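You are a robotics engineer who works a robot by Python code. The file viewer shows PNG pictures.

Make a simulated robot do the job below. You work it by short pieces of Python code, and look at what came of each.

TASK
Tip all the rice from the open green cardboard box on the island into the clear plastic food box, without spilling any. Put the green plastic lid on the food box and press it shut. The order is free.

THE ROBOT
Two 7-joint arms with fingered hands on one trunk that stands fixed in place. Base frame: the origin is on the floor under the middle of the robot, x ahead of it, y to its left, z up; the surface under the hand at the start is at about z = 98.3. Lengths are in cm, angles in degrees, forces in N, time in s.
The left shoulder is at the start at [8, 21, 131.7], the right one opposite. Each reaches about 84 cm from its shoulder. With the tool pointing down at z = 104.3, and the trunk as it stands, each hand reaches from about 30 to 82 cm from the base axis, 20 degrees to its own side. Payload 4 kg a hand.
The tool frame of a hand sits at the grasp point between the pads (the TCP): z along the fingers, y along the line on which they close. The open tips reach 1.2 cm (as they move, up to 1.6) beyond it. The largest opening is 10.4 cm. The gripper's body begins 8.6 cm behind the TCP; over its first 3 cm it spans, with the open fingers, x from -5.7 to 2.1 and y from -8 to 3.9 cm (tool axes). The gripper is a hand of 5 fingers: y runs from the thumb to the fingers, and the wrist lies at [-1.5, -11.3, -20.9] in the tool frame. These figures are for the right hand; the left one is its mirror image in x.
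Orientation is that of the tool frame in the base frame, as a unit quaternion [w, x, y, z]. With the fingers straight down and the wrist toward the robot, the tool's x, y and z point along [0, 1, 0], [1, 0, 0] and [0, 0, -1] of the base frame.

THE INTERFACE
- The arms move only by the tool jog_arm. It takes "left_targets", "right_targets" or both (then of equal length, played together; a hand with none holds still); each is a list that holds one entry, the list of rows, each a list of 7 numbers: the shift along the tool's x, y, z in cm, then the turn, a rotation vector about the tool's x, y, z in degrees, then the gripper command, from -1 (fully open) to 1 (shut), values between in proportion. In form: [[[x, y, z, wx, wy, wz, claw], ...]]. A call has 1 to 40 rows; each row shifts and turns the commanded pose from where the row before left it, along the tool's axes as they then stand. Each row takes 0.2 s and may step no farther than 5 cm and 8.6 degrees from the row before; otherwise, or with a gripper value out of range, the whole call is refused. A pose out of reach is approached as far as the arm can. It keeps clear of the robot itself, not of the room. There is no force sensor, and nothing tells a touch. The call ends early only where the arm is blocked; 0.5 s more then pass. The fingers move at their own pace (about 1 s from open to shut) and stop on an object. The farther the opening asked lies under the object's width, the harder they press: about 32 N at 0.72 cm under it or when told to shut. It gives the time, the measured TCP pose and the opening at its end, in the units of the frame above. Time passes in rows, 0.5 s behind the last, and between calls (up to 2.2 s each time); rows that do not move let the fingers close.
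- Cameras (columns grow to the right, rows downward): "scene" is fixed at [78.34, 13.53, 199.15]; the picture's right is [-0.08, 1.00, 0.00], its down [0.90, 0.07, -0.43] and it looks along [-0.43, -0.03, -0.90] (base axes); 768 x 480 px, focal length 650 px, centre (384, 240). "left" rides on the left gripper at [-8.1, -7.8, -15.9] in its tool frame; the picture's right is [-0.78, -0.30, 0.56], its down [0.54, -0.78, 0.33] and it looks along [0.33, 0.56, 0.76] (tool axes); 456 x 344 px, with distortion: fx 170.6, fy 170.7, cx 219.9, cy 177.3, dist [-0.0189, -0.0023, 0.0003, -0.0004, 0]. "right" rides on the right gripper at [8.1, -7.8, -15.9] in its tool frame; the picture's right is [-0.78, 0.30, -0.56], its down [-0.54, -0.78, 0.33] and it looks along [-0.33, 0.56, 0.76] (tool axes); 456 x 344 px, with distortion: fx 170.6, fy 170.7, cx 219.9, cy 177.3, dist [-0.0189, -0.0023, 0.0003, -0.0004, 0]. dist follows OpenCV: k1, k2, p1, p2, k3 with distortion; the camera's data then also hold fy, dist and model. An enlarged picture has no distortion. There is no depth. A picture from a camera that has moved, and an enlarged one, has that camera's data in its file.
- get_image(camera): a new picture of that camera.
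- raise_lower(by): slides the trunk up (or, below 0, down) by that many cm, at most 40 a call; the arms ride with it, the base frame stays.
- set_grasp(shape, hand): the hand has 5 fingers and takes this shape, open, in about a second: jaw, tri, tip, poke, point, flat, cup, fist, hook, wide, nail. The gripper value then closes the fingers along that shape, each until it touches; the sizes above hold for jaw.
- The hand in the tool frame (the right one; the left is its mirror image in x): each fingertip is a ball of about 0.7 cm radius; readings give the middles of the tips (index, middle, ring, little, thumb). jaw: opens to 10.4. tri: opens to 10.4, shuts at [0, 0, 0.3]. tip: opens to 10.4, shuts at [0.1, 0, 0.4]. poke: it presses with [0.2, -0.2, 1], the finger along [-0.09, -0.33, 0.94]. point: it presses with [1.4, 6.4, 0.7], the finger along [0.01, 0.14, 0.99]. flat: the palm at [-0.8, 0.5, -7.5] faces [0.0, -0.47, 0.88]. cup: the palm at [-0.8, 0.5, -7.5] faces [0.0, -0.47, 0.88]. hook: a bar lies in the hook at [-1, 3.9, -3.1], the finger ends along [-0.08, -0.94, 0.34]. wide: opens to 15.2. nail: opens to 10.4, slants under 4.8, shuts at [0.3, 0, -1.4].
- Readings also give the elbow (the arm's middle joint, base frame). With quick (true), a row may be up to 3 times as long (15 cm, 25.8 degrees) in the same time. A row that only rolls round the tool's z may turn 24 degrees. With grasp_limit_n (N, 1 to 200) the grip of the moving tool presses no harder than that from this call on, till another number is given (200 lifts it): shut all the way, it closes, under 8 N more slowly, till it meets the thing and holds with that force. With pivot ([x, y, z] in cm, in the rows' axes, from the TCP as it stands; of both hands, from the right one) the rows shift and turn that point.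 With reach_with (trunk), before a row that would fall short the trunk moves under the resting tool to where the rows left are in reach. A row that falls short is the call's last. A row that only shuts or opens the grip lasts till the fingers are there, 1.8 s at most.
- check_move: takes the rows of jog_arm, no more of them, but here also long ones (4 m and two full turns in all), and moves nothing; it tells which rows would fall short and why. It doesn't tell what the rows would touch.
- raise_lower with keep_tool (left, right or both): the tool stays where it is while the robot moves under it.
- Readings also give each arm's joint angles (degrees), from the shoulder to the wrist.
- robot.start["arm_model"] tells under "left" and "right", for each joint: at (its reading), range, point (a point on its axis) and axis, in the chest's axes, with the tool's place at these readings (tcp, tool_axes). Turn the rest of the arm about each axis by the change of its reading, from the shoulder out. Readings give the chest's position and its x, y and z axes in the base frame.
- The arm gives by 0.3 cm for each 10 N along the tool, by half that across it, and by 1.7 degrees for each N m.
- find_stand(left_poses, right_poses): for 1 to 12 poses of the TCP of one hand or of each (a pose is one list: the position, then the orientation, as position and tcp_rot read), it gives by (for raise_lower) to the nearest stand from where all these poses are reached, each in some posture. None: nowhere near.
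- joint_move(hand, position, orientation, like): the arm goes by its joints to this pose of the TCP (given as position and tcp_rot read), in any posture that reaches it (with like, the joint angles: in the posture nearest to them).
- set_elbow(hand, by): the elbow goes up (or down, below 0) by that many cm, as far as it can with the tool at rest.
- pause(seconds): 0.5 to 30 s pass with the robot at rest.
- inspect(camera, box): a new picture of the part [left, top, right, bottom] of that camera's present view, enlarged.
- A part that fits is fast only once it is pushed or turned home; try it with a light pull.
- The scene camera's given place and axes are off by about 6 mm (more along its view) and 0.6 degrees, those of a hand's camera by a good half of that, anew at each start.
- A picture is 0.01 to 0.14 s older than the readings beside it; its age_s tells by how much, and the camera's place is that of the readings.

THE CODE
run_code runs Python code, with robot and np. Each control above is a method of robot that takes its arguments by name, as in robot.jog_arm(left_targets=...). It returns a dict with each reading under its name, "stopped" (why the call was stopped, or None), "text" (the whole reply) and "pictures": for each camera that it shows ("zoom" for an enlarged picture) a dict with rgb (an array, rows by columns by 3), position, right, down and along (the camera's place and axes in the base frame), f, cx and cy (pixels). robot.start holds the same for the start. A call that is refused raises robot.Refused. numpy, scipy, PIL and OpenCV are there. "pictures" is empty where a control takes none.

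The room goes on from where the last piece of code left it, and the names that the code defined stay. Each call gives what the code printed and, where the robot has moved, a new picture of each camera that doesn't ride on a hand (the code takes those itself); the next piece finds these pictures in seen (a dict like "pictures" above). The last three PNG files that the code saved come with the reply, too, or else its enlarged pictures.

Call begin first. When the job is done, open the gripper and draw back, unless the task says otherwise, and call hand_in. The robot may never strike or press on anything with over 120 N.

Request:
begin()

```text
The code runs in /workdir/runs/start0.
t: 0.0
left_position: [37.03, 33.15, 138.49]
left_tcp_rot: [0.0, 0.707, 0.707, 0.0]
left_opening: 10.37
left_shape: jaw
left_fingertips: [[-0.58, 5.75, 0.32], [1.08, 5.93, 0.45], [2.82, 6.0, -0.05], [4.26, 5.75, -1.9], [0.02, -5.88, 0.15]]
left_joint angles: [74.5, 101.2, -28.8, 100.0, 94.7, -115.3, 30.2]
left_elbow: [14.87, 50.0, 136.01]
right_position: [48.78, -7.68, 137.35]
right_tcp_rot: [0.0, 0.707, 0.707, -0.001]
right_opening: 10.34
right_shape: jaw
right_fingertips: [[0.57, 5.79, 0.24], [-1.12, 5.88, 0.41], [-2.8, 5.89, -0.02], [-4.34, 5.69, -1.8], [-0.01, -5.92, 0.23]]
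right_joint angles: [20.7, 107.4, -49.0, 86.2, 68.7, -115.4, 56.3]
right_elbow: [34.56, -32.53, 139.61]
trunk travel left (down, up): [-69.2, 14.8]
chest position: [0.3, 0.13, 131.72]
chest axes: [[1.0, 0.0004, -0.0024], [-0.0004, 1.0, -0.0009], [0.0024, 0.0009, 1.0]]
at 0 s; pictures: scene
```

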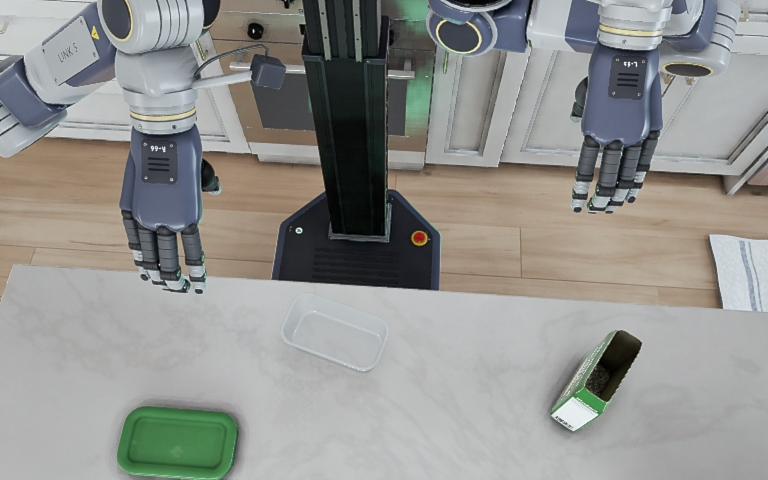

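```python
import json
print(robot.start.keys())
print(robot.start['arm_model'])
print({k:v for k,v in robot.start['pictures']['scene'].items() if k!='rgb'})
from PIL import Image
def save(p,name):
    Image.fromarray(p['rgb']).save(name)
r=robot.inspect(camera='scene',box=[520,310,680,450]); z1=r['pictures']['zoom']; save(z1,'z1.png'); print(r['text'])
r=robot.inspect(camera='scene',box=[260,275,410,390]); z2=r['pictures']['zoom']; save(z2,'z2.png')
r=robot.inspect(camera='scene',box=[100,380,260,480]); z3=r['pictures']['zoom']; save(z3,'z3.png')
for z in (z1,z2,z3): print({k:v for k,v in z.items() if k!='rgb'}, z['rgb'].shape)
```

```text
dict_keys(['stopped', 'text', 't', 'left_position', 'left_tcp_rot', 'left_opening', 'left_shape', 'left_fingertips', 'left_joint angles', 'left_elbow', 'right_position', 'right_tcp_rot', 'right_opening', 'right_shape', 'right_fingertips', 'right_joint angles', 'right_elbow', 'trunk travel left (down, up)', 'chest position', 'chest axes', 'pictures', 'arm_model'])
{'left': {'at': [74.52, 101.24, -28.81, 100.04, 94.7, -115.32, 30.18], 'range': [[-107.0, 107.0], [-66.0, 124.0], [-147.0, 147.0], [2.0, 147.0], [-164.0, 164.0], [-115.0, 115.0], [-172.0, 172.0]], 'point': [[7.67, 20.88, 7.05], [7.69, 20.89, 0.05], [10.04, 29.39, 1.81], [14.69, 49.83, 4.22], [17.53, 43.71, 11.33], [24.98, 34.44, 27.91], [29.21, 34.44, 22.33]], 'axis': [[-0.0024, -0.0009, 1.0], [0.9637, -0.2668, 0.0021], [-0.2612, -0.9451, -0.1963], [0.8706, -0.1429, -0.4708], [-0.3649, 0.4542, -0.8127], [-0.4001, -0.8647, -0.3036], [-0.6038, -0.0005, 0.7971]], 'slides': [False, False, False, False, False, False, False], 'tcp': [36.38, 32.95, 7.02], 'tool_axes': [[-0.0007, 1.0, 0.0001], [1.0, 0.0007, 0.0025], [0.0025, 0.0001, -1.0]]}, 'right': {'at': [20.66, 107.43, -49.03, 86.18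, 68.73, -115.39, 56.32], 'range': [[-107.0, 107.0], [-66.0, 124.0], [-147.0, 147.0], [2.0, 147.0], [-164.0, 164.0], [-115.0, 115.0], [-172.0, 172.0]], 'point': [[7.67, -21.12, 7.01], [7.69, -21.11, 0.01], [15.72, -24.15, 2.72], [34.29, -32.77, 7.8], [33.86, -24.79, 13.47], [36.73, -9.46, 26.63], [40.96, -9.46, 21.05]], 'axis': [[0.0024, 0.0009, -1.0], [-0.3528, -0.9357, -0.0016], [0.892, -0.3369, 0.3013], [-0.4447, -0.5343, 0.7189], [0.1404, 0.7511, 0.6451], [0.6631, -0.5552, 0.5021], [0.604, 0.0006, -0.797]], 'slides': [False, False, False, False, False, False, False], 'tcp': [48.13, -7.94, 5.74], 'tool_axes': [[0.0002, 1.0, 0.001], [1.0, -0.0002, 0.0027], [0.0027, 0.001, -1.0]]}}
{'position': array([ 78.34,  13.53, 199.15]), 'right': array([-0.0769,  0.997 ,  0.    ]), 'down': array([ 0.898 ,  0.0693, -0.4346]), 'along': array([-0.4333, -0.0334, -0.9006]), 'f': 649.7, 'cx': 384.0, 'cy': 240.0, 'age_s': 0.055}
3.43 times; it has an f, cx and cy of its own
{'position': array([ 78.34,  13.53, 199.15]), 'right': array([-0.0769,  0.997 ,  0.    ]), 'down': array([ 0.898 ,  0.0693, -0.4346]), 'along': array([-0.4333, -0.0334, -0.9006]), 'f': 2227.6, 'cx': -356.6, 'cy': -240.0, 'age_s': 0.055} (480, 768, 3)
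{'position': array([ 78.34,  13.53, 199.15]), 'right': array([-0.0769,  0.997 ,  0.    ]), 'down': array([ 0.898 ,  0.0693, -0.4346]), 'along': array([-0.4333, -0.0334, -0.9006]), 'f': 2711.8, 'cx': 588.5, 'cy': -146.1, 'age_s': 0.055} (480, 768, 3)
{'position': array([ 78.34,  13.53, 199.15]), 'right': array([-0.0769,  0.997 ,  0.    ]), 'down': array([ 0.898 ,  0.0693, -0.4346]), 'along': array([-0.4333, -0.0334, -0.9006]), 'f': 3118.6, 'cx': 1363.2, 'cy': -672.0, 'age_s': 0.055} (480, 768, 3)
at 0 s; pictures: z1.png, z2.png, z3.png
```

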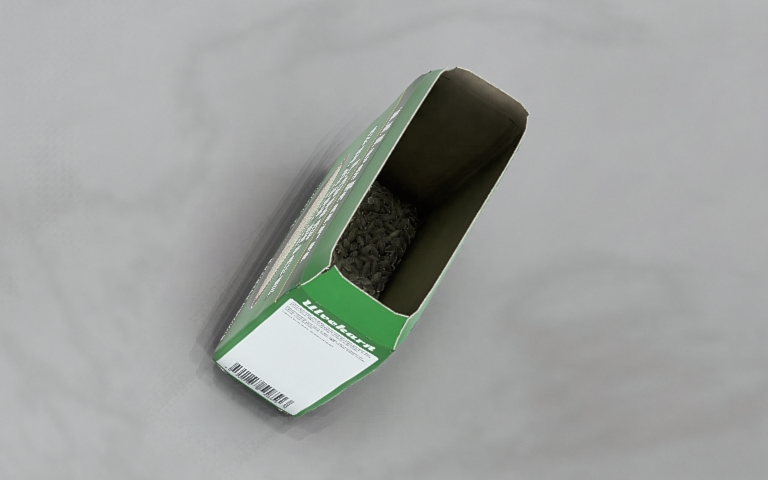

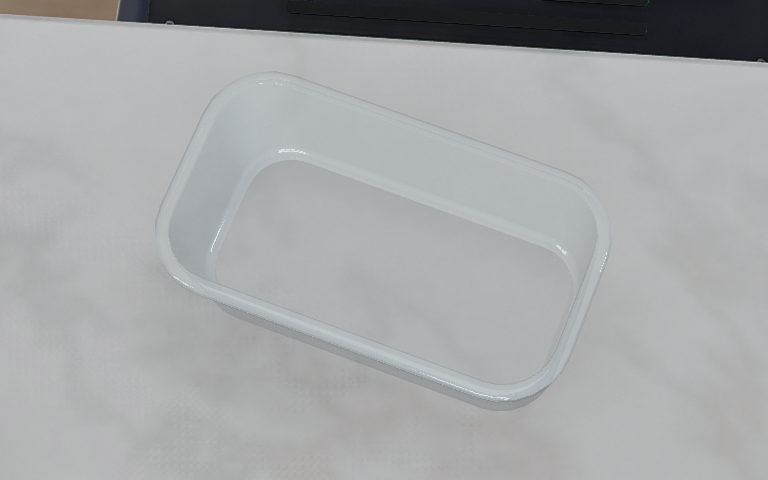

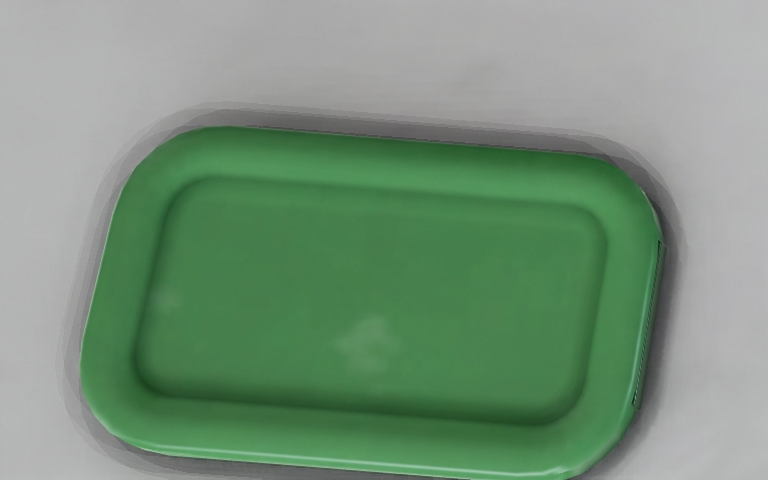

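```python
rl=robot.get_image(camera='left'); pl=rl['pictures']['left']
rr=robot.get_image(camera='right'); pr=rr['pictures']['right']
Image.fromarray(pl['rgb']).resize((912,688),Image.LANCZOS).save('l.png')
Image.fromarray(pr['rgb']).resize((912,688),Image.LANCZOS).save('r.png')
for z in (pl,pr): print({k:v for k,v in z.items() if k!='rgb'}, z['rgb'].shape)
def ray(p,u,v):
    d=p['right']*(u-p['cx'])/p['f']+p['down']*(v-p['cy'])/p.get('fy',p['f'])+p['along']
    return np.array(p['position']),d/np.linalg.norm(d)
def onz(p,u,v,z):
    o,d=ray(p,u,v); return o+d*(z-o[2])/d[2]
def proj(p,P):
    q=np.array(P)-p['position']; return np.array([p['cx']+p['f']*(q@p['right'])/(q@p['along']),p['cy']+p.get('fy',p['f'])*(q@p['down'])/(q@p['along'])])
S0=robot.start['pictures']['scene']
print('edge',onz(S0,14,265,98.3),onz(S0,767,311,98.3),onz(S0,0,305,98.3))
print('rice box bottom',onz(z1,213,358,98.3),onz(z1,295,417,98.3))
for h in (12,14,16,18,20):
    print(h,[onz(z1,*q,98.3+h).round(1) for q in [(314,283),(394,350),(527,115),(443,69)]])
print('lid',[onz(z3,*q,99).round(1) for q in [(220,126),(580,153),(662,240),(635,405),(540,478),(170,455),(82,350),(120,195)]])
for h in (4,5,6,7):
  print('box',h,[onz(z2,*q,98.3+h).round(1) for q in [(300,75),(560,168),(608,260),(560,365),(470,398),(200,292),(158,220),(205,110)]])
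```

```text
{'position': array([ 29.3 ,  25.11, 154.34]), 'right': array([-0.297 , -0.7781, -0.5535]), 'down': array([-0.7782,  0.5332, -0.3319]), 'along': array([ 0.5534,  0.3323, -0.7638]), 'f': 170.6, 'cx': 219.9, 'cy': 177.3, 'fy': 170.7, 'dist': array([-0.0189, -0.0023,  0.0003, -0.0004,  0.    ]), 'model': 'radial', 'age_s': 0.04} (344, 456, 3)
{'position': array([ 40.97,   0.42, 153.06]), 'right': array([ 0.2959, -0.7761,  0.5568]), 'down': array([-0.7778, -0.5342, -0.3312]), 'along': array([ 0.5545, -0.3351, -0.7618]), 'f': 170.6, 'cx': 219.9, 'cy': 177.3, 'fy': 170.7, 'dist': array([-0.0189, -0.0023,  0.0003, -0.0004,  0.    ]), 'model': 'radial', 'age_s': 0.049} (344, 456, 3)
edge [ 39.31682285 -52.27079818  98.3       ] [37.86588696 73.30086367 98.3       ] [ 46.50578629 -52.24508286  98.3       ]
rice box bottom [57.33314576 37.33678002 98.3       ] [59.62224114 40.84804518 98.3       ]
12 [array([ 56.6,  38.6, 110.3]), array([ 59. ,  41.6, 110.3]), array([ 49. ,  47.7, 110.3]), array([ 47.2,  44.4, 110.3])]
14 [array([ 57.1,  38. , 112.3]), array([ 59.4,  41. , 112.3]), array([ 49.6,  46.9, 112.3]), array([ 47.9,  43.7, 112.3])]
16 [array([ 57.6,  37.5, 114.3]), array([ 59.8,  40.3, 114.3]), array([ 50.3,  46.2, 114.3]), array([ 48.6,  43. , 114.3])]
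18 [array([ 58. ,  36.9, 116.3]), array([ 60.3,  39.7, 116.3]), array([ 50.9,  45.4, 116.3]), array([ 49.3,  42.3, 116.3])]
20 [array([ 58.5,  36.4, 118.3]), array([ 60.7,  39.1, 118.3]), array([ 51.6,  44.6, 118.3]), array([ 50. ,  41.6, 118.3])]
lid [array([ 61. , -24.2,  99. ]), array([ 60.9, -12.6,  99. ]), array([63.4, -9.6, 99. ]), array([68.3, -9.6, 99. ]), array([ 70.6, -12.1,  99. ]), array([ 70.8, -23.4,  99. ]), array([ 68. , -26.8,  99. ]), array([ 63.3, -26.8,  99. ])]
box 4 [array([ 41.9,  -0.3, 102.3]), array([ 44.9,   9.9, 102.3]), array([ 48.3,  11.9, 102.3]), array([ 52.4,  10.5, 102.3]), array([ 53.9,   7.3, 102.3]), array([ 50.7,  -2.9, 102.3]), array([ 48.1,  -4.9, 102.3]), array([ 43.6,  -3.7, 102.3])]
box 5 [array([ 42.3,  -0.2, 103.3]), array([ 45.2,   9.9, 103.3]), array([ 48.6,  12. , 103.3]), array([ 52.7,  10.5, 103.3]), array([ 54.1,   7.4, 103.3]), array([ 51. ,  -2.8, 103.3]), array([ 48.4,  -4.7, 103.3]), array([ 44. ,  -3.6, 103.3])]
box 6 [array([ 42.7,  -0. , 104.3]), array([ 45.6,  10. , 104.3]), array([ 48.9,  12. , 104.3]), array([ 52.9,  10.6, 104.3]), array([ 54.4,   7.5, 104.3]), array([ 51.3,  -2.6, 104.3]), array([ 48.7,  -4.5, 104.3]), array([ 44.3,  -3.4, 104.3])]
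box 7 [array([4.310e+01, 1.000e-01, 1.053e+02]), array([ 45.9,  10. , 105.3]), array([ 49.2,  12. , 105.3]), array([ 53.2,  10.6, 105.3]), array([ 54.6,   7.5, 105.3]), array([ 51.5,  -2.4, 105.3]), array([ 49. ,  -4.3, 105.3]), array([ 44.7,  -3.2, 105.3])]
at 0 s; pictures: l.png, r.png
```

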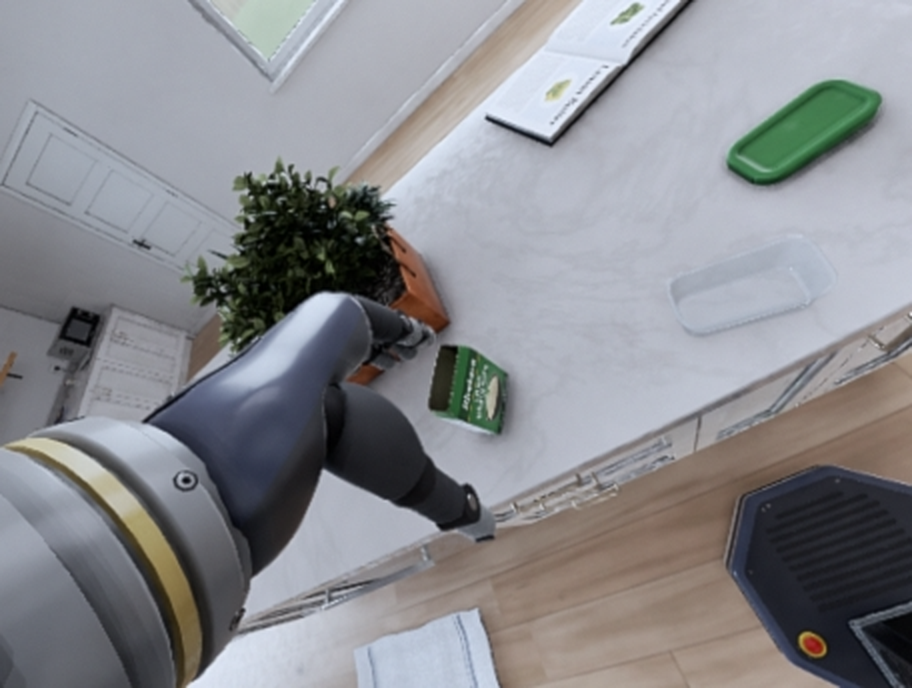

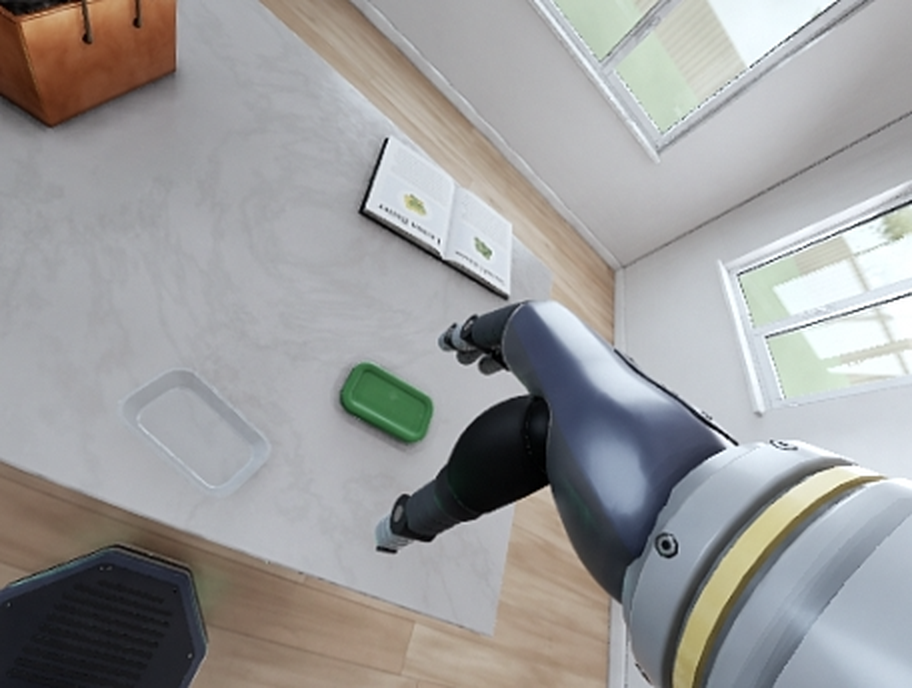

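```python
zl=robot.inspect(camera='left',box=[200,160,270,228])['pictures']['zoom']; save(zl,'zl.png')
zr=robot.inspect(camera='right',box=[155,170,230,230])['pictures']['zoom']; save(zr,'zr.png')
zl2=robot.inspect(camera='left',box=[325,25,450,180])['pictures']['zoom']; save(zl2,'zl2.png')
for z in (zl,zr,zl2): print({k:v for k,v in z.items() if k!='rgb'}, z['rgb'].shape)
```

```text
{'position': array([ 29.3 ,  25.11, 154.34]), 'right': array([-0.297 , -0.7781, -0.5535]), 'down': array([-0.7782,  0.5332, -0.3319]), 'along': array([ 0.5534,  0.3323, -0.7638]), 'f': 867.0, 'cx': 150.8, 'cy': 88.1, 'age_s': 0.04} (347, 456, 3)
{'position': array([ 40.97,   0.42, 153.06]), 'right': array([ 0.2959, -0.7761,  0.5568]), 'down': array([-0.7778, -0.5342, -0.3312]), 'along': array([ 0.5545, -0.3351, -0.7618]), 'f': 982.6, 'cx': 386.5, 'cy': 41.8, 'age_s': 0.049} (347, 456, 3)
{'position': array([ 29.3 ,  25.11, 154.34]), 'right': array([-0.297 , -0.7781, -0.5535]), 'down': array([-0.7782,  0.5332, -0.3319]), 'along': array([ 0.5534,  0.3323, -0.7638]), 'f': 350.3, 'cx': -88.6, 'cy': 341.2, 'age_s': 0.04} (347, 456, 3)
at 0 s; pictures: zl.png, zr.png, zl2.png
```

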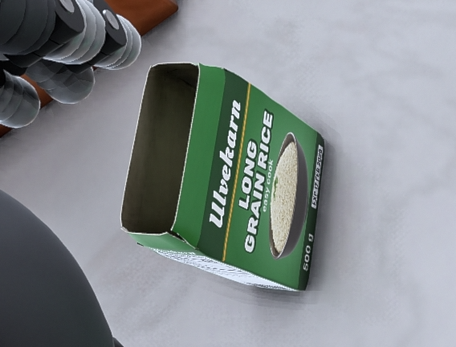

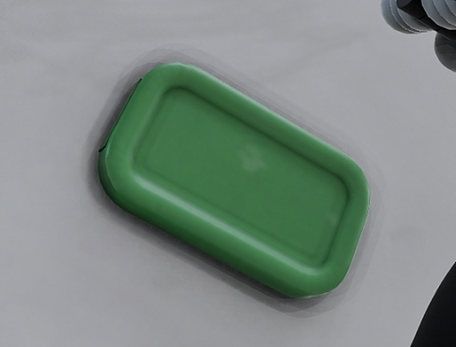

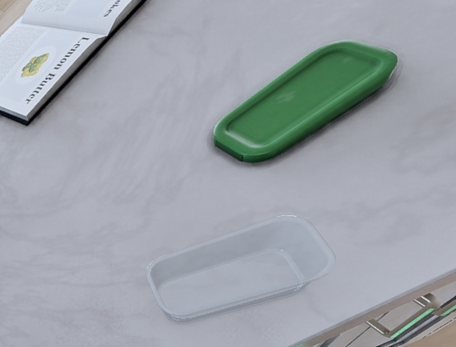

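```python
def tri(*obs):
    A=np.zeros((3,3));b=np.zeros(3);R=[]
    for p,u,v in obs:
        o,d=ray(p,u,v);M=np.eye(3)-np.outer(d,d);A+=M;b+=M@o;R.append((o,M))
    X=np.linalg.solve(A,b)
    return X.round(2),[round(float(np.linalg.norm(M@(X-o))),2) for o,M in R]
print('bottom far',tri((z1,213,358),(zl,324,137)))
print('crease far',tri((z1,305,285),(zl,224,67)))
print('flap far',tri((z1,333,266),(zl,200,63)))
print('flap near',tri((z1,443,69),(zl,173,231)))
print('flap far2',tri((z1,410,317),(zl,152,66)))
print('flap near2',tri((z1,527,115),(zl,122,226)))
print('bottom near',onz(zl,304,291,98.3),onz(zl,324,137,98.3))
print('lid tab',tri((z3,662,240),(zr,100,152)),tri((z3,635,405),(zr,142,79)),tri((z3,365,343),(zr,250,158)))
print('lid tab',tri((zl2,243,155),(zr,100,152)),tri((zl2,215,137),(zr,142,79)))
zr2=robot.inspect(camera='right',box=[50,175,145,255])['pictures']['zoom']; 
def up(p,name,k=2):
    im=Image.fromarray(p['rgb']); im.resize((im.width*k,im.height*k),Image.LANCZOS).save(name)
up(zr2,'a.png'); up(zl,'b.png')
zl3=robot.inspect(camera='left',box=[325,105,425,180])['pictures']['zoom']; up(zl3,'c.png')
```

```text
bottom far (array([57.37, 37.66, 98.56]), [0.37, 0.37])
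crease far (array([ 57.34,  37.79, 113.15]), [0.32, 0.32])
flap far (array([ 57.05,  38.31, 115.27]), [0.34, 0.34])
flap near (array([ 48.84,  43.26, 115.32]), [0.56, 0.56])
flap far2 (array([ 58.75,  41.07, 115.38]), [0.38, 0.38])
flap near2 (array([ 50.59,  46.11, 115.63]), [0.43, 0.43])
bottom near [48.32060267 44.17773017 98.3       ] [57.54783821 38.0946756  98.3       ]
lid tab (array([63.12, -9.67, 97.32]), [0.31, 0.31]) (array([68.2 , -9.56, 98.07]), [0.21, 0.21]) (array([ 67.13, -17.94,  98.63]), [0.34, 0.34])
lid tab (array([62.51, -8.76, 99.8 ]), [0.44, 0.44]) (array([67.75, -8.88, 99.81]), [0.44, 0.44])
at 0 s; pictures: a.png, b.png, c.png
```

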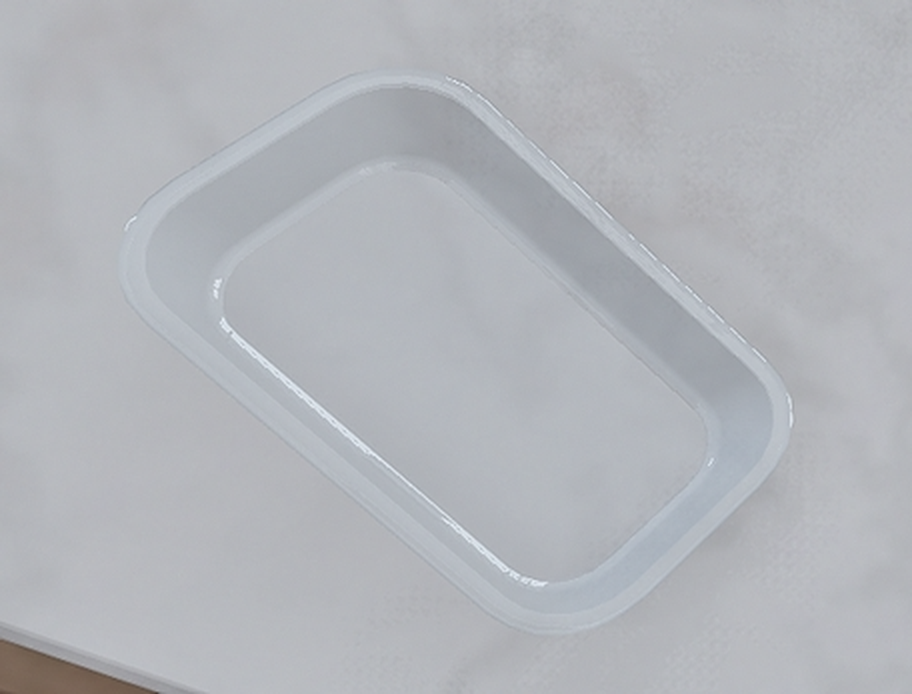

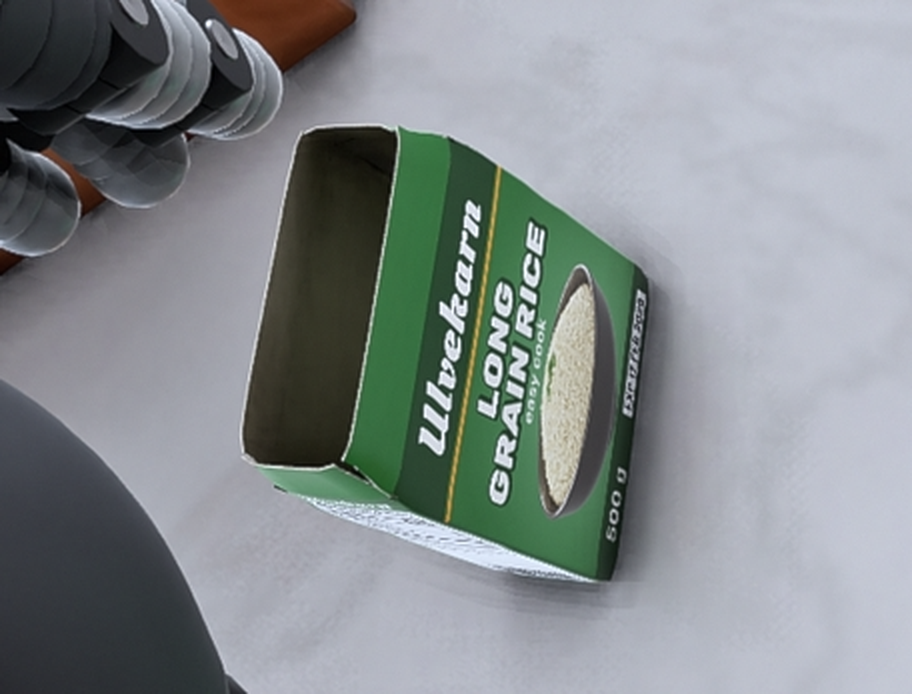

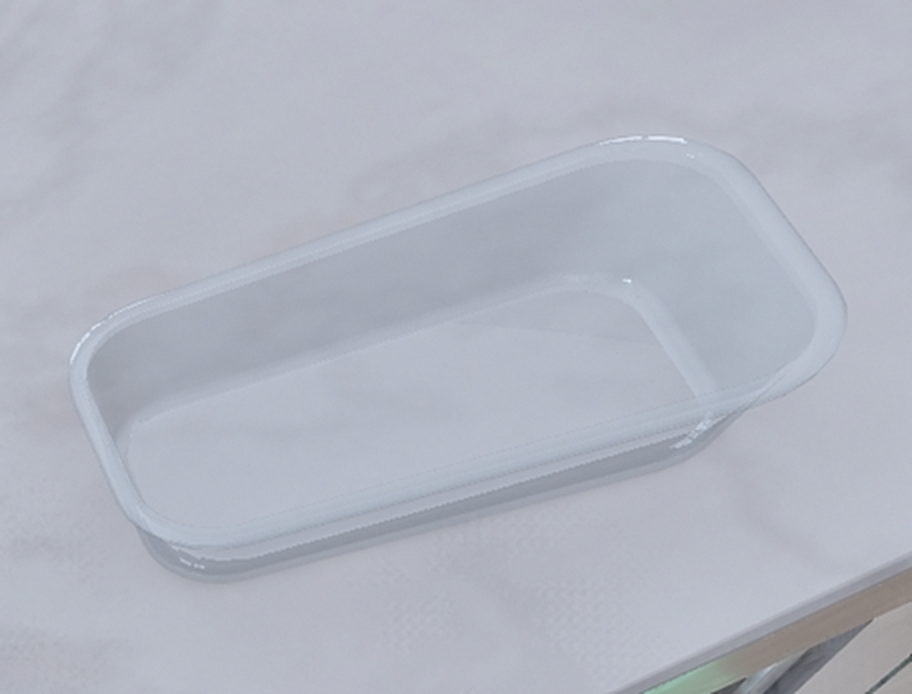

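```python
from scipy.optimize import least_squares
from scipy.spatial.transform import Rotation as Rot
def sdrr(P,cx,cy,yaw,L,W,r):
    c,s=np.cos(np.radians(yaw)),np.sin(np.radians(yaw))
    a=(P[:,0]-cx)*c+(P[:,1]-cy)*s; b=-(P[:,0]-cx)*s+(P[:,1]-cy)*c
    qx=np.abs(a)-(L/2-r); qy=np.abs(b)-(W/2-r)
    return np.hypot(np.maximum(qx,0),np.maximum(qy,0))+np.minimum(np.maximum(qx,qy),0)-r
rimA=[(275,72),(300,76),(430,122),(560,168),(595,195),(610,235),(604,270),(580,325),(560,368),(535,393),(500,402),(470,398),(330,345),(200,294),(168,272),(156,235),(165,195),(185,150),(207,108),(235,82)]
rimB=np.array([(400,70),(450,77),(490,103),(630,235),(760,360),(792,415),(780,465),(700,550),(640,605),(560,634),(500,618),(330,475),(145,325),(120,270),(135,215),(170,180),(250,130),(340,82)])/2
rimC=np.array([(650,135),(720,150),(760,190),(835,285),(847,320),(820,370),(760,402),(500,472),(230,548),(160,540),(120,505),(80,420),(70,375),(95,325),(140,298),(350,226),(590,145)])/2
def fit(obs,x0,zfix=None):
    def res(x):
        z=x[6] if zfix is None else zfix
        return np.concatenate([sdrr(np.array([onz(p,u,v,z) for u,v in pts]),*x[:6]) for p,pts in obs])
    s=least_squares(res,x0); return s.x.round(2),np.std(s.fun).round(3)
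x0=[48.5,4,72,16,10,2.5,104]
print(fit([(z2,rimA),(zr2,rimB),(zl3,rimC)],x0))
for z in (103,104,105):
  for o in [(z2,rimA),(zr2,rimB),(zl3,rimC)]: print(z,fit([o],x0,z))
lidA=[(220,126),(400,139),(580,153),(630,178),(657,220),(650,320),(625,425),(590,463),(400,473),(170,455),(110,432),(82,385),(85,330),(100,260),(120,195),(160,143)]
lidB=[(175,63),(200,69),(280,116),(355,162),(369,190),(365,225),(345,275),(320,294),(295,297),(275,290),(190,247),(115,205),(100,180),(99,160),(120,115),(148,72)]
for z in (98.3,99,99.7):
  for o in [(z3,lidA),(zr,lidB)]: print(z,fit([o],[66,-18,90,17,10,2.5,99],z))
```

```text
(array([ 48.16,   4.08,  73.96,  16.3 ,   9.09,   2.69, 103.41]), np.float64(0.308))
103 (array([ 48.11,   3.58,  73.66,  16.2 ,   9.19,   2.86, 104.  ]), np.float64(0.031))
103 (array([ 47.86,   4.34,  73.6 ,  16.62,   9.05,   2.75, 104.  ]), np.float64(0.042))
103 (array([ 48.6 ,   4.19,  73.76,  16.4 ,   9.22,   2.63, 104.  ]), np.float64(0.042))
104 (array([ 48.42,   3.68,  73.66,  16.03,   9.09,   2.83, 104.  ]), np.float64(0.03))
104 (array([ 47.72,   4.26,  73.6 ,  16.29,   8.87,   2.69, 104.  ]), np.float64(0.041))
104 (array([ 48.22,   4.6 ,  73.76,  16.08,   9.04,   2.58, 104.  ]), np.float64(0.041))
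105 (array([ 48.74,   3.79,  73.66,  15.87,   9.  ,   2.8 , 104.  ]), np.float64(0.03))
105 (array([ 47.58,   4.18,  73.6 ,  15.95,   8.69,   2.64, 104.  ]), np.float64(0.04))
105 (array([ 47.85,   5.01,  73.76,  15.76,   8.86,   2.53, 104.  ]), np.float64(0.041))
98.3 (array([ 65.79, -18.46,  89.67,  17.49,   9.94,   3.17,  99.  ]), np.float64(0.043))
98.3 (array([ 65.7 , -17.98,  93.34,  17.86,  10.64,   3.63,  99.  ]), np.float64(0.111))
99 (array([ 65.88, -18.24,  89.67,  17.37,   9.87,   3.14,  99.  ]), np.float64(0.043))
99 (array([ 65.38, -17.74,  93.34,  17.63,  10.5 ,   3.58,  99.  ]), np.float64(0.109))
99.7 (array([ 65.96, -18.02,  89.67,  17.25,   9.8 ,   3.12,  99.  ]), np.float64(0.043))
99.7 (array([ 65.07, -17.51,  93.34,  17.41,  10.37,   3.54,  99.  ]), np.float64(0.108))
at 0 s; pictures: none, as the robot has not moved
```

```python
st=dict(robot.start)
def upd(r):
    for k,v in r.items():
        if k not in('pictures','text'): st[k]=v
    return r
def q2R(q): return Rot.from_quat([q[1],q[2],q[3],q[0]]).as_matrix()
def R2q(R):
    q=Rot.from_matrix(R).as_quat(); return [float(q[3]),float(q[0]),float(q[1]),float(q[2])]
def pose(h): return np.array(st[h+'_position'],float),q2R(st[h+'_tcp_rot'])
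def axR(a,deg): a=np.array(a,float); return Rot.from_rotvec(a/np.linalg.norm(a)*np.radians(deg)).as_matrix()
def yzR(y,z):
    z=np.array(z,float);z/=np.linalg.norm(z);y=np.array(y,float);y-=z*(y@z);y/=np.linalg.norm(y)
    return np.column_stack([np.cross(y,z),y,z])
def rows_for(start,ways,claw,dp=3.0,da=6.0):
    p,R=start;rows=[]
    for w in ways:
        P,Q=np.array(w[0],float),w[1]
        rv=Rot.from_matrix(R.T@Q).as_rotvec()
        n=max(1,int(np.ceil(max(np.linalg.norm(P-p)/dp,np.degrees(np.linalg.norm(rv))/da)-1e-6)))
        d=(P-p)/n; dR=Rot.from_rotvec(rv/n).as_matrix()
        for i in range(n):
            rows.append([*(R.T@d).tolist(),*np.degrees(rv/n).tolist(),float(claw)])
            R=R@dR
        p,R=P,Q
    return rows
def show(h):
    p,R=pose(h); print(h,'t',st['t'],'p',p,'y',R[:,1].round(3),'z',R[:,2].round(3),'open',st[h+'_opening'],'\n  q',st[h+'_joint angles'],'elbow',st[h+'_elbow'])
claw={'left':-1,'right':-1}
def go(h,ways,dp=3.0,da=6.0,c=None,start=None,quiet=False,**kw):
    if c is not None: claw[h]=c
    rows=rows_for(start or pose(h),ways,claw[h],dp,da)
    for i in range(0,len(rows),40):
        r=upd(robot.jog_arm(**{h+'_targets':[rows[i:i+40]]},**kw))
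        if r['stopped']: print('STOPPED',r['stopped']); break
    if not quiet: show(h)
    return r
def chk(h,ways,dp=10,da=15):
    rows=rows_for(pose(h),ways,claw[h],dp,da); print(len(rows),'rows')
    r=robot.check_move(**{h+'_targets':[rows]}); print(r['text']); return r
# rice level: inner corner near/+y
RBd=np.array([0.83,-0.558,0]);RBd/=np.linalg.norm(RBd);RBn=np.array([-RBd[1],RBd[0],0])
for z in (100,101,102,103,104,105,106): print(z,onz(z1,418,208,z).round(1))
RBc=np.array([54.05,42.7,98.3])
print('corner',RBc-5.45*RBd+2*RBn)
# arm model
AM=robot.start['arm_model']
def fk(h,q,allp=False):
    m=AM[h];R=np.eye(3);t=np.zeros(3);pts=[]
    for i in range(7):
        a=np.array(m['axis'][i]);p0=np.array(m['point'][i]);pts.append(R@p0+t)
        Ri=axR(a,q[i]-m['at'][i]); t=R@(p0-Ri@p0)+t; R=R@Ri
    C=np.array(st['chest position']);A=np.array(st['chest axes']).T
    P=C+A@(R@np.array(m['tcp'])+t); Q=A@R@np.array(m['tool_axes']).T
    return (P,Q,[C+A@p for p in pts]) if allp else (P,Q)
print(fk('left',st['left_joint angles']))
def ik(h,P,Q,q0,w=0.02):
    lo,hi=np.array(AM[h]['range']).T
    def res(q):
        p,R=fk(h,q); return np.r_[p-P,np.degrees(Rot.from_matrix(R.T@Q).as_rotvec())*0.3,w*0.1*(q-q0)]
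    s=least_squares(res,np.clip(q0,lo+1,hi-1),bounds=(lo,hi)); return s.x,np.linalg.norm(s.fun[:6])
Rg=axR(RBn,10)@yzR(RBn,RBd)
Pg=RBc+[0,0,7.5]
print(Rg)
chk('left',[(Pg-12*RBd+[0,0,20],Rg),(Pg-12*RBd,Rg),(Pg,Rg)])
```

```text
100 [ 50.3  46.4 100. ]
101 [ 50.6  46.  101. ]
102 [ 50.9  45.7 102. ]
103 [ 51.1  45.4 103. ]
104 [ 51.4  45.  104. ]
105 [ 51.7  44.7 105. ]
106 [ 52.   44.4 106. ]
corner [50.6429497  47.40047958 98.3       ]
(array([ 36.70086042,  33.0983229 , 138.62577679]), array([[-1.22002426e-03,  1.00000555e+00,  2.80841163e-04],
       [ 9.99996930e-01,  1.22312561e-03, -2.47443748e-03],
       [-2.47398922e-03,  2.78109589e-04, -1.00000331e+00]]))
[[-1.44108966e-01  5.57926359e-01  8.17282561e-01]
 [ 9.68828954e-02  8.29890462e-01 -5.49450204e-01]
 [-9.84807753e-01 -1.83179376e-17 -1.73648178e-01]]
11 rows
every row is in reach
left fingertips at the last pose, as now bent (base frame): [[57.4, 47.2, 106.3], [57.3, 47.4, 104.6], [56.8, 47.9, 103.0], [54.9, 48.8, 101.9], [50.7, 37.6, 105.8]]
at 0 s; pictures: scene
```

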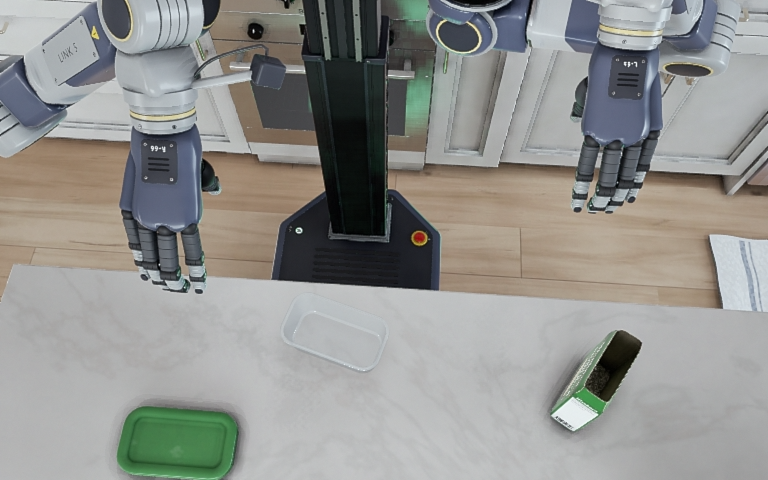

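```python
UP=np.array([0,0,1.])
FBc=np.array([48.15,4.1,98.3]); FByaw=73.7
FBu=np.array([np.cos(np.radians(FByaw)),np.sin(np.radians(FByaw)),0]) # long axis, pointing left
B0=np.column_stack([RBd,RBn,UP])
Rbt=B0.T@Rg; pbt=np.array([0,0,7.5])
lipb=np.array([4.8,0,17.0])
def pourpose(theta,lip,d):
    n=np.cross(UP,d); B=axR(n,theta)@np.column_stack([d,n,UP])
    o=np.array(lip)-B@lipb
    return o+B@pbt,B@Rbt
def simpath(h,ways,q0,start,pr=True):
    q=np.array(q0,float);p,R=start
    for P,Q in ways:
        rv=Rot.from_matrix(R.T@Q).as_rotvec();n=int(max(2,np.degrees(np.linalg.norm(rv))/10,np.linalg.norm(P-p)/5))
        emax=0
        for i in range(1,n+1):
            q,e=ik(h,p+(P-p)*i/n,R@Rot.from_rotvec(rv*i/n).as_matrix(),q);emax=max(emax,e)
        p,R=P,Q
        pts=fk(h,q,True)[2]
        if pr: print(P.round(1),'q',q.round(0),'err',round(emax,2),'elb',pts[3].round(0),'wr',pts[5].round(0))
    return q
ways=[(Pg-12*RBd+[0,0,20],Rg),(Pg-12*RBd,Rg),(Pg,Rg),(Pg+[0,0,10],Rg)]
d=-FBu
ways+=[pourpose(0,FBc+[0,6,27],d),pourpose(45,FBc+[0,3,18],d)]+[pourpose(t,FBc+[0,0,7],d) for t in (90,110,130,150,170)]
simpath('left',ways,st['left_joint angles'],pose('left'))
chk('left',ways,15,30)
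```

```text
[ 44.1  49.4 125.8] q [ 85.  33. -22. 105.  72. -70.  48.] err 0.0 elb [  9.  36. 105.] wr [ 20.  52. 128.]
[ 44.1  49.4 105.8] q [ 86.  11. -22.  87.  81. -63.   7.] err 0.0 elb [  7.  25. 102.] wr [ 20.  52. 108.]
[ 54.   42.7 105.8] q [ 72.  11. -30.  88.  74. -41.  15.] err 0.0 elb [  8.  25. 102.] wr [ 30.  45. 108.]
[ 54.   42.7 115.8] q [ 71.  19. -29. 100.  60. -48.  41.] err 0.0 elb [ 10.  29. 103.] wr [ 30.  45. 118.]
[ 49.5  14.7 115.8] q [ 51.  35. -39.  82. 101. -82.  15.] err 0.0 elb [ 17.  34. 106.] wr [ 44.  38. 118.]
[ 51.   16.8 113. ] q [ 52.  50. -49.  95.  74. -84.  16.] err 0.0 elb [ 21.  39. 111.] wr [ 44.  33. 129.]
[ 50.8  13.2 110.1] q [ 37.  62. -69. 108.  36. -93.  32.] err 0.0 elb [ 28.  38. 117.] wr [ 39.  14. 131.]
[ 50.2  11.1 113.1] q [  22.   72.  -75.  107.   27. -107.   37.] err 0.0 elb [ 33.  34. 122.] wr [ 37.   5. 132.]
[ 49.3   8.1 115.1] q [   7.   89.  -93.   99.   35. -115.   47.] err 0.0 elb [ 38.  27. 131.] wr [ 34.  -3. 130.]
[ 48.3   4.7 115.9] q [ -15.  102. -119.   88.   52. -115.   55.] err 0.0 elb [ 37.  15. 139.] wr [ 32. -11. 124.]
[ 47.3   1.1 115.5] q [ -36.  101. -144.   74.   62. -115.   51.] err 0.0 elb [ 32.   5. 139.] wr [ 31. -16. 117.]
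19 rows
every row is in reach
left fingertips at the last pose, as now bent (base frame): [[52.8, -0.3, 114.9], [52.9, -0.2, 116.6], [52.9, -0.6, 118.3], [52.1, -2.4, 119.8], [41.5, 2.9, 115.5]]
at 0 s; pictures: scene
```

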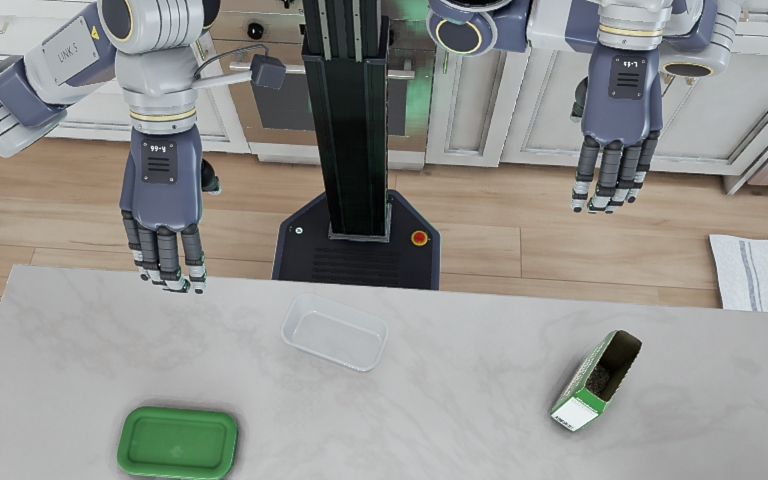

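```python
Rdown=yzR([1,0,0],[0,0,-1])
go('right',[([60,-34,125],Rdown)])
go('left',[(Pg-12*RBd+[0,0,20],Rg)])
def hand_img(h,name=None,k=2):
    p=robot.get_image(camera=h)['pictures'][h]
    if name: up(p,name,k)
    return p
pl1=hand_img('left','l.png'); pr1=hand_img('right','r.png')
```

```text
right t 3.2 p [ 59.91 -34.03 124.9 ] y [ 1.    -0.    -0.003] z [-0.003 -0.003 -1.   ] open 10.34 
  q [52.6, 89.2, -57.9, 74.9, 68.3, -85.3, 16.5] elbow [25.0, -45.75, 130.3]
left t 7.4 p [ 44.24  49.46 125.91] y [0.559 0.829 0.003] z [ 0.817 -0.55  -0.172] open 10.37 
  q [88.5, 33.6, -25.6, 105.2, 73.5, -68.5, 48.2] elbow [7.44, 36.0, 105.81]
at 7 s; pictures: scene, l.png, r.png
```

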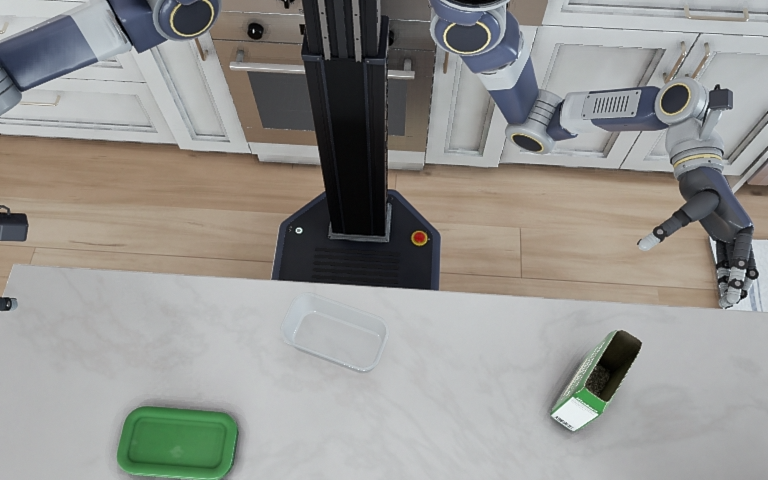

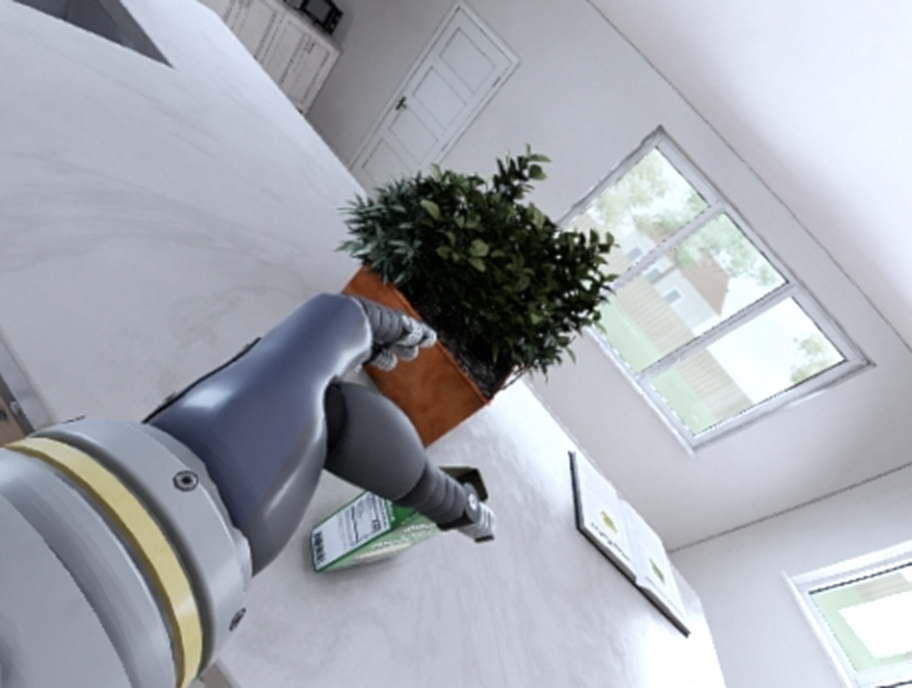

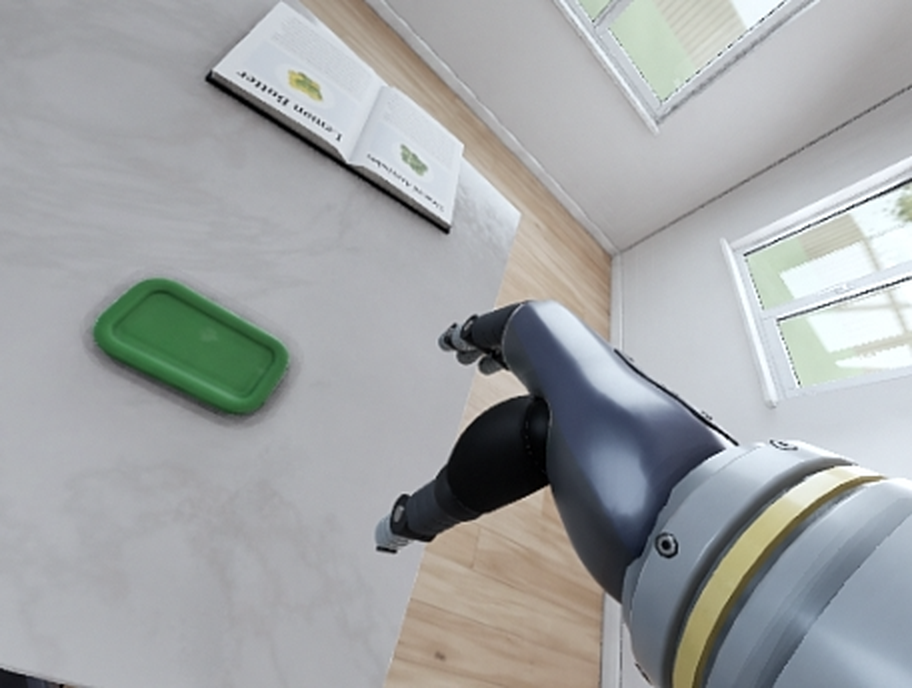

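```python
go('left',[(Pg-12*RBd+[0,0,0.5],Rg)],dp=2.5)
pl2=hand_img('left','l.png')
zl4=robot.inspect(camera='left',box=[150,120,330,290])['pictures']['zoom']; up(zl4,'a.png')
zs=robot.inspect(camera='scene',box=[520,250,740,450])['pictures']['zoom']; save(zs,'b.png')
```

```text
left t 9.4 p [ 43.74  49.38 106.21] y [0.561 0.828 0.005] z [ 0.816 -0.552 -0.171] open 10.37 
  q [88.0, 11.2, -22.5, 88.1, 81.4, -63.8, 7.2] elbow [7.19, 24.92, 101.94]
at 9 s; pictures: scene, l.png, a.png, b.png
```

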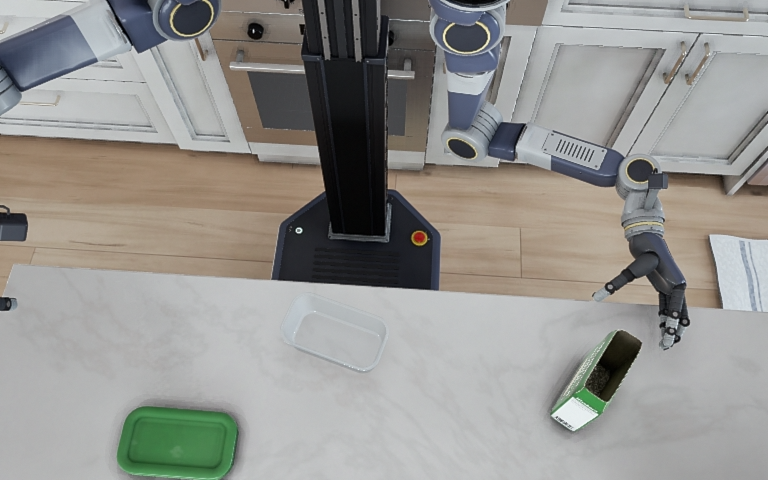

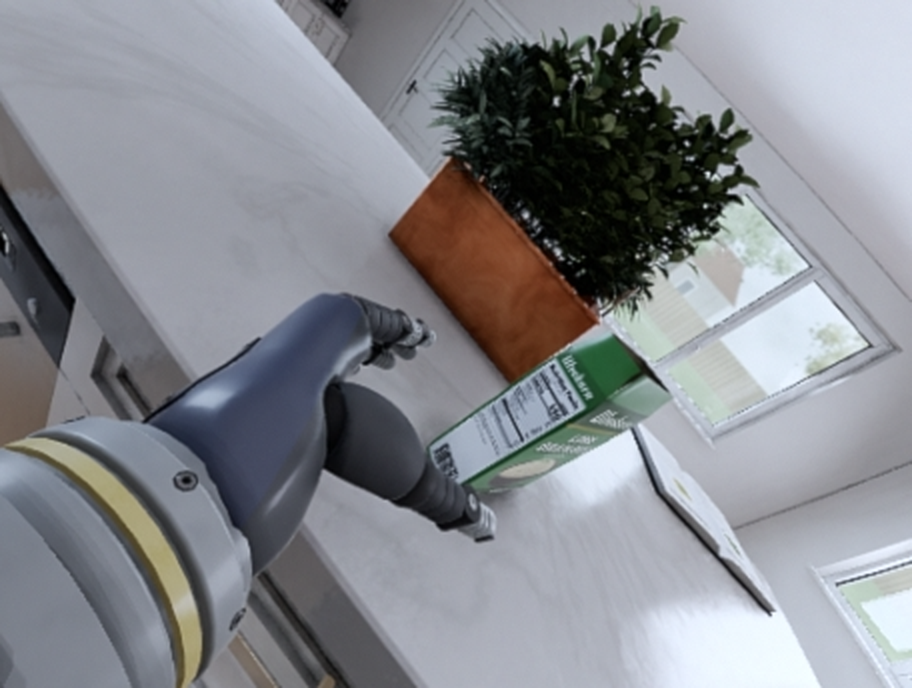

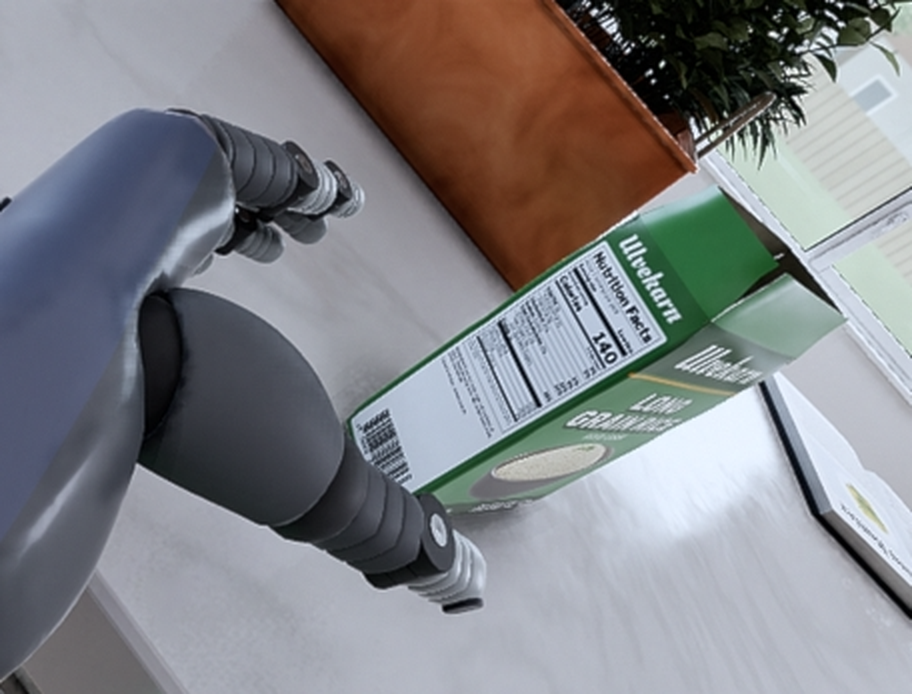

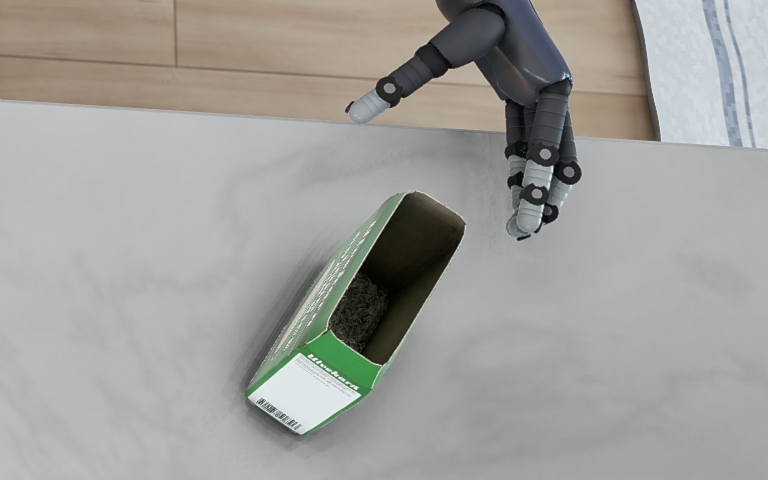

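```python
from PIL import ImageDraw
def tips(h):
    p,R=pose(h); return np.array([p+R@np.array(t) for t in st[h+'_fingertips']])
T=tips('left'); print(T.round(2))
print('scene',[proj(zs,t).round(0) for t in T]); print('hand',[(2*proj(zl4,t)).round(0) for t in T])
print('scene idx',onz(zs,527,222,T[0,2]),'thumb',onz(zs,361,110,T[4,2]))
def boxpts(o,B,L=11.1,W=4.25,H=14.8,fl=2.1,ia=0.7,ib=0.45):
    P={}
    for sa in(-1,1):
        for sb in(-1,1):
            P[(sa,sb,0)]=o+B@[sa*L/2,sb*W/2,0];P[(sa,sb,1)]=o+B@[sa*L/2,sb*W/2,H];P[(sa,sb,2)]=o+B@[sa*(L/2-ia),sb*(W/2-ib),H+fl]
    return P
obs=[(zl4,(-1,1,0),(345/2,422/2)),(zl4,(-1,-1,1),(712/2,320/2)),(zl4,(-1,1,1),(640/2,217/2)),(zl4,(1,-1,1),(776/2,374/2)),(zl4,(1,-1,0),(538/2,499/2)),(zl4,(-1,1,2),(718/2,187/2)),(zl4,(-1,-1,2),(783/2,265/2)),(zl4,(1,-1,2),(845/2,318/2)),
 (zl,(-1,-1,0),(304,290)),(zl,(1,-1,0),(324,137)),(zl,(-1,-1,1),(198,249)),(zl,(1,-1,1),(224,68)),(zl,(1,-1,2),(200,63)),(zl,(-1,-1,2),(171,231)),(zl,(1,1,2),(151,65)),(zl,(-1,1,2),(121,229)),(zl,(-1,1,1),(137,243)),
 (z1,(1,-1,0),(213,358)),(z1,(1,1,0),(295,417)),(z1,(1,1,1),(394,350)),(z1,(1,-1,1),(303,285)),(z1,(1,-1,2),(333,266)),(z1,(1,1,2),(410,317)),(z1,(-1,1,2),(529,116)),(z1,(-1,-1,2),(447,67))]
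def resb(x):
    B=axR(UP,x[2]);P=boxpts(np.array([x[0],x[1],98.3]),B,*x[3:9]);r=[]
    for p,k,(u,v) in obs:
        o,d=ray(p,u,v);X=P[k]+(x[9:12] if p is z1 else 0)-o; r+=list(X-d*(X@d))
    return np.r_[r,0.1*x[9:12]]
s=least_squares(resb,[54,42.7,-34,11.1,4.25,14.8,2.1,.7,.45,0,0,0]);print(s.x.round(2),np.linalg.norm(s.fun[:-3].reshape(-1,3),axis=1).round(2))
```

```text
[[ 47.31  53.91 106.76]
 [ 47.28  54.15 105.1 ]
 [ 46.67  54.66 103.47]
 [ 44.82  55.62 102.37]
 [ 40.56  44.43 106.14]]
scene [array([544., 223.]), array([537., 231.]), array([534., 229.]), array([539., 207.]), array([377., 112.])]
hand [array([345., 195.]), array([309., 220.]), array([261., 240.]), array([192., 252.]), array([457., 578.])]
scene idx [ 47.33795009  52.87450059 106.75568724] thumb [ 40.50637756  43.43778684 106.13501209]
[ 54.11  42.8  -32.57  10.95   4.12  14.29   2.52   0.58   0.39  -0.45
  -0.62  -0.58] [0.05 0.3  0.28 0.91 0.8  0.17 0.18 0.09 0.13 0.06 0.09 0.21 0.09 0.08
 0.05 0.2  0.2  0.05 0.14 0.09 0.2  0.04 0.06 0.07 0.27]
at 9 s; pictures: none, as the robot has not moved
```

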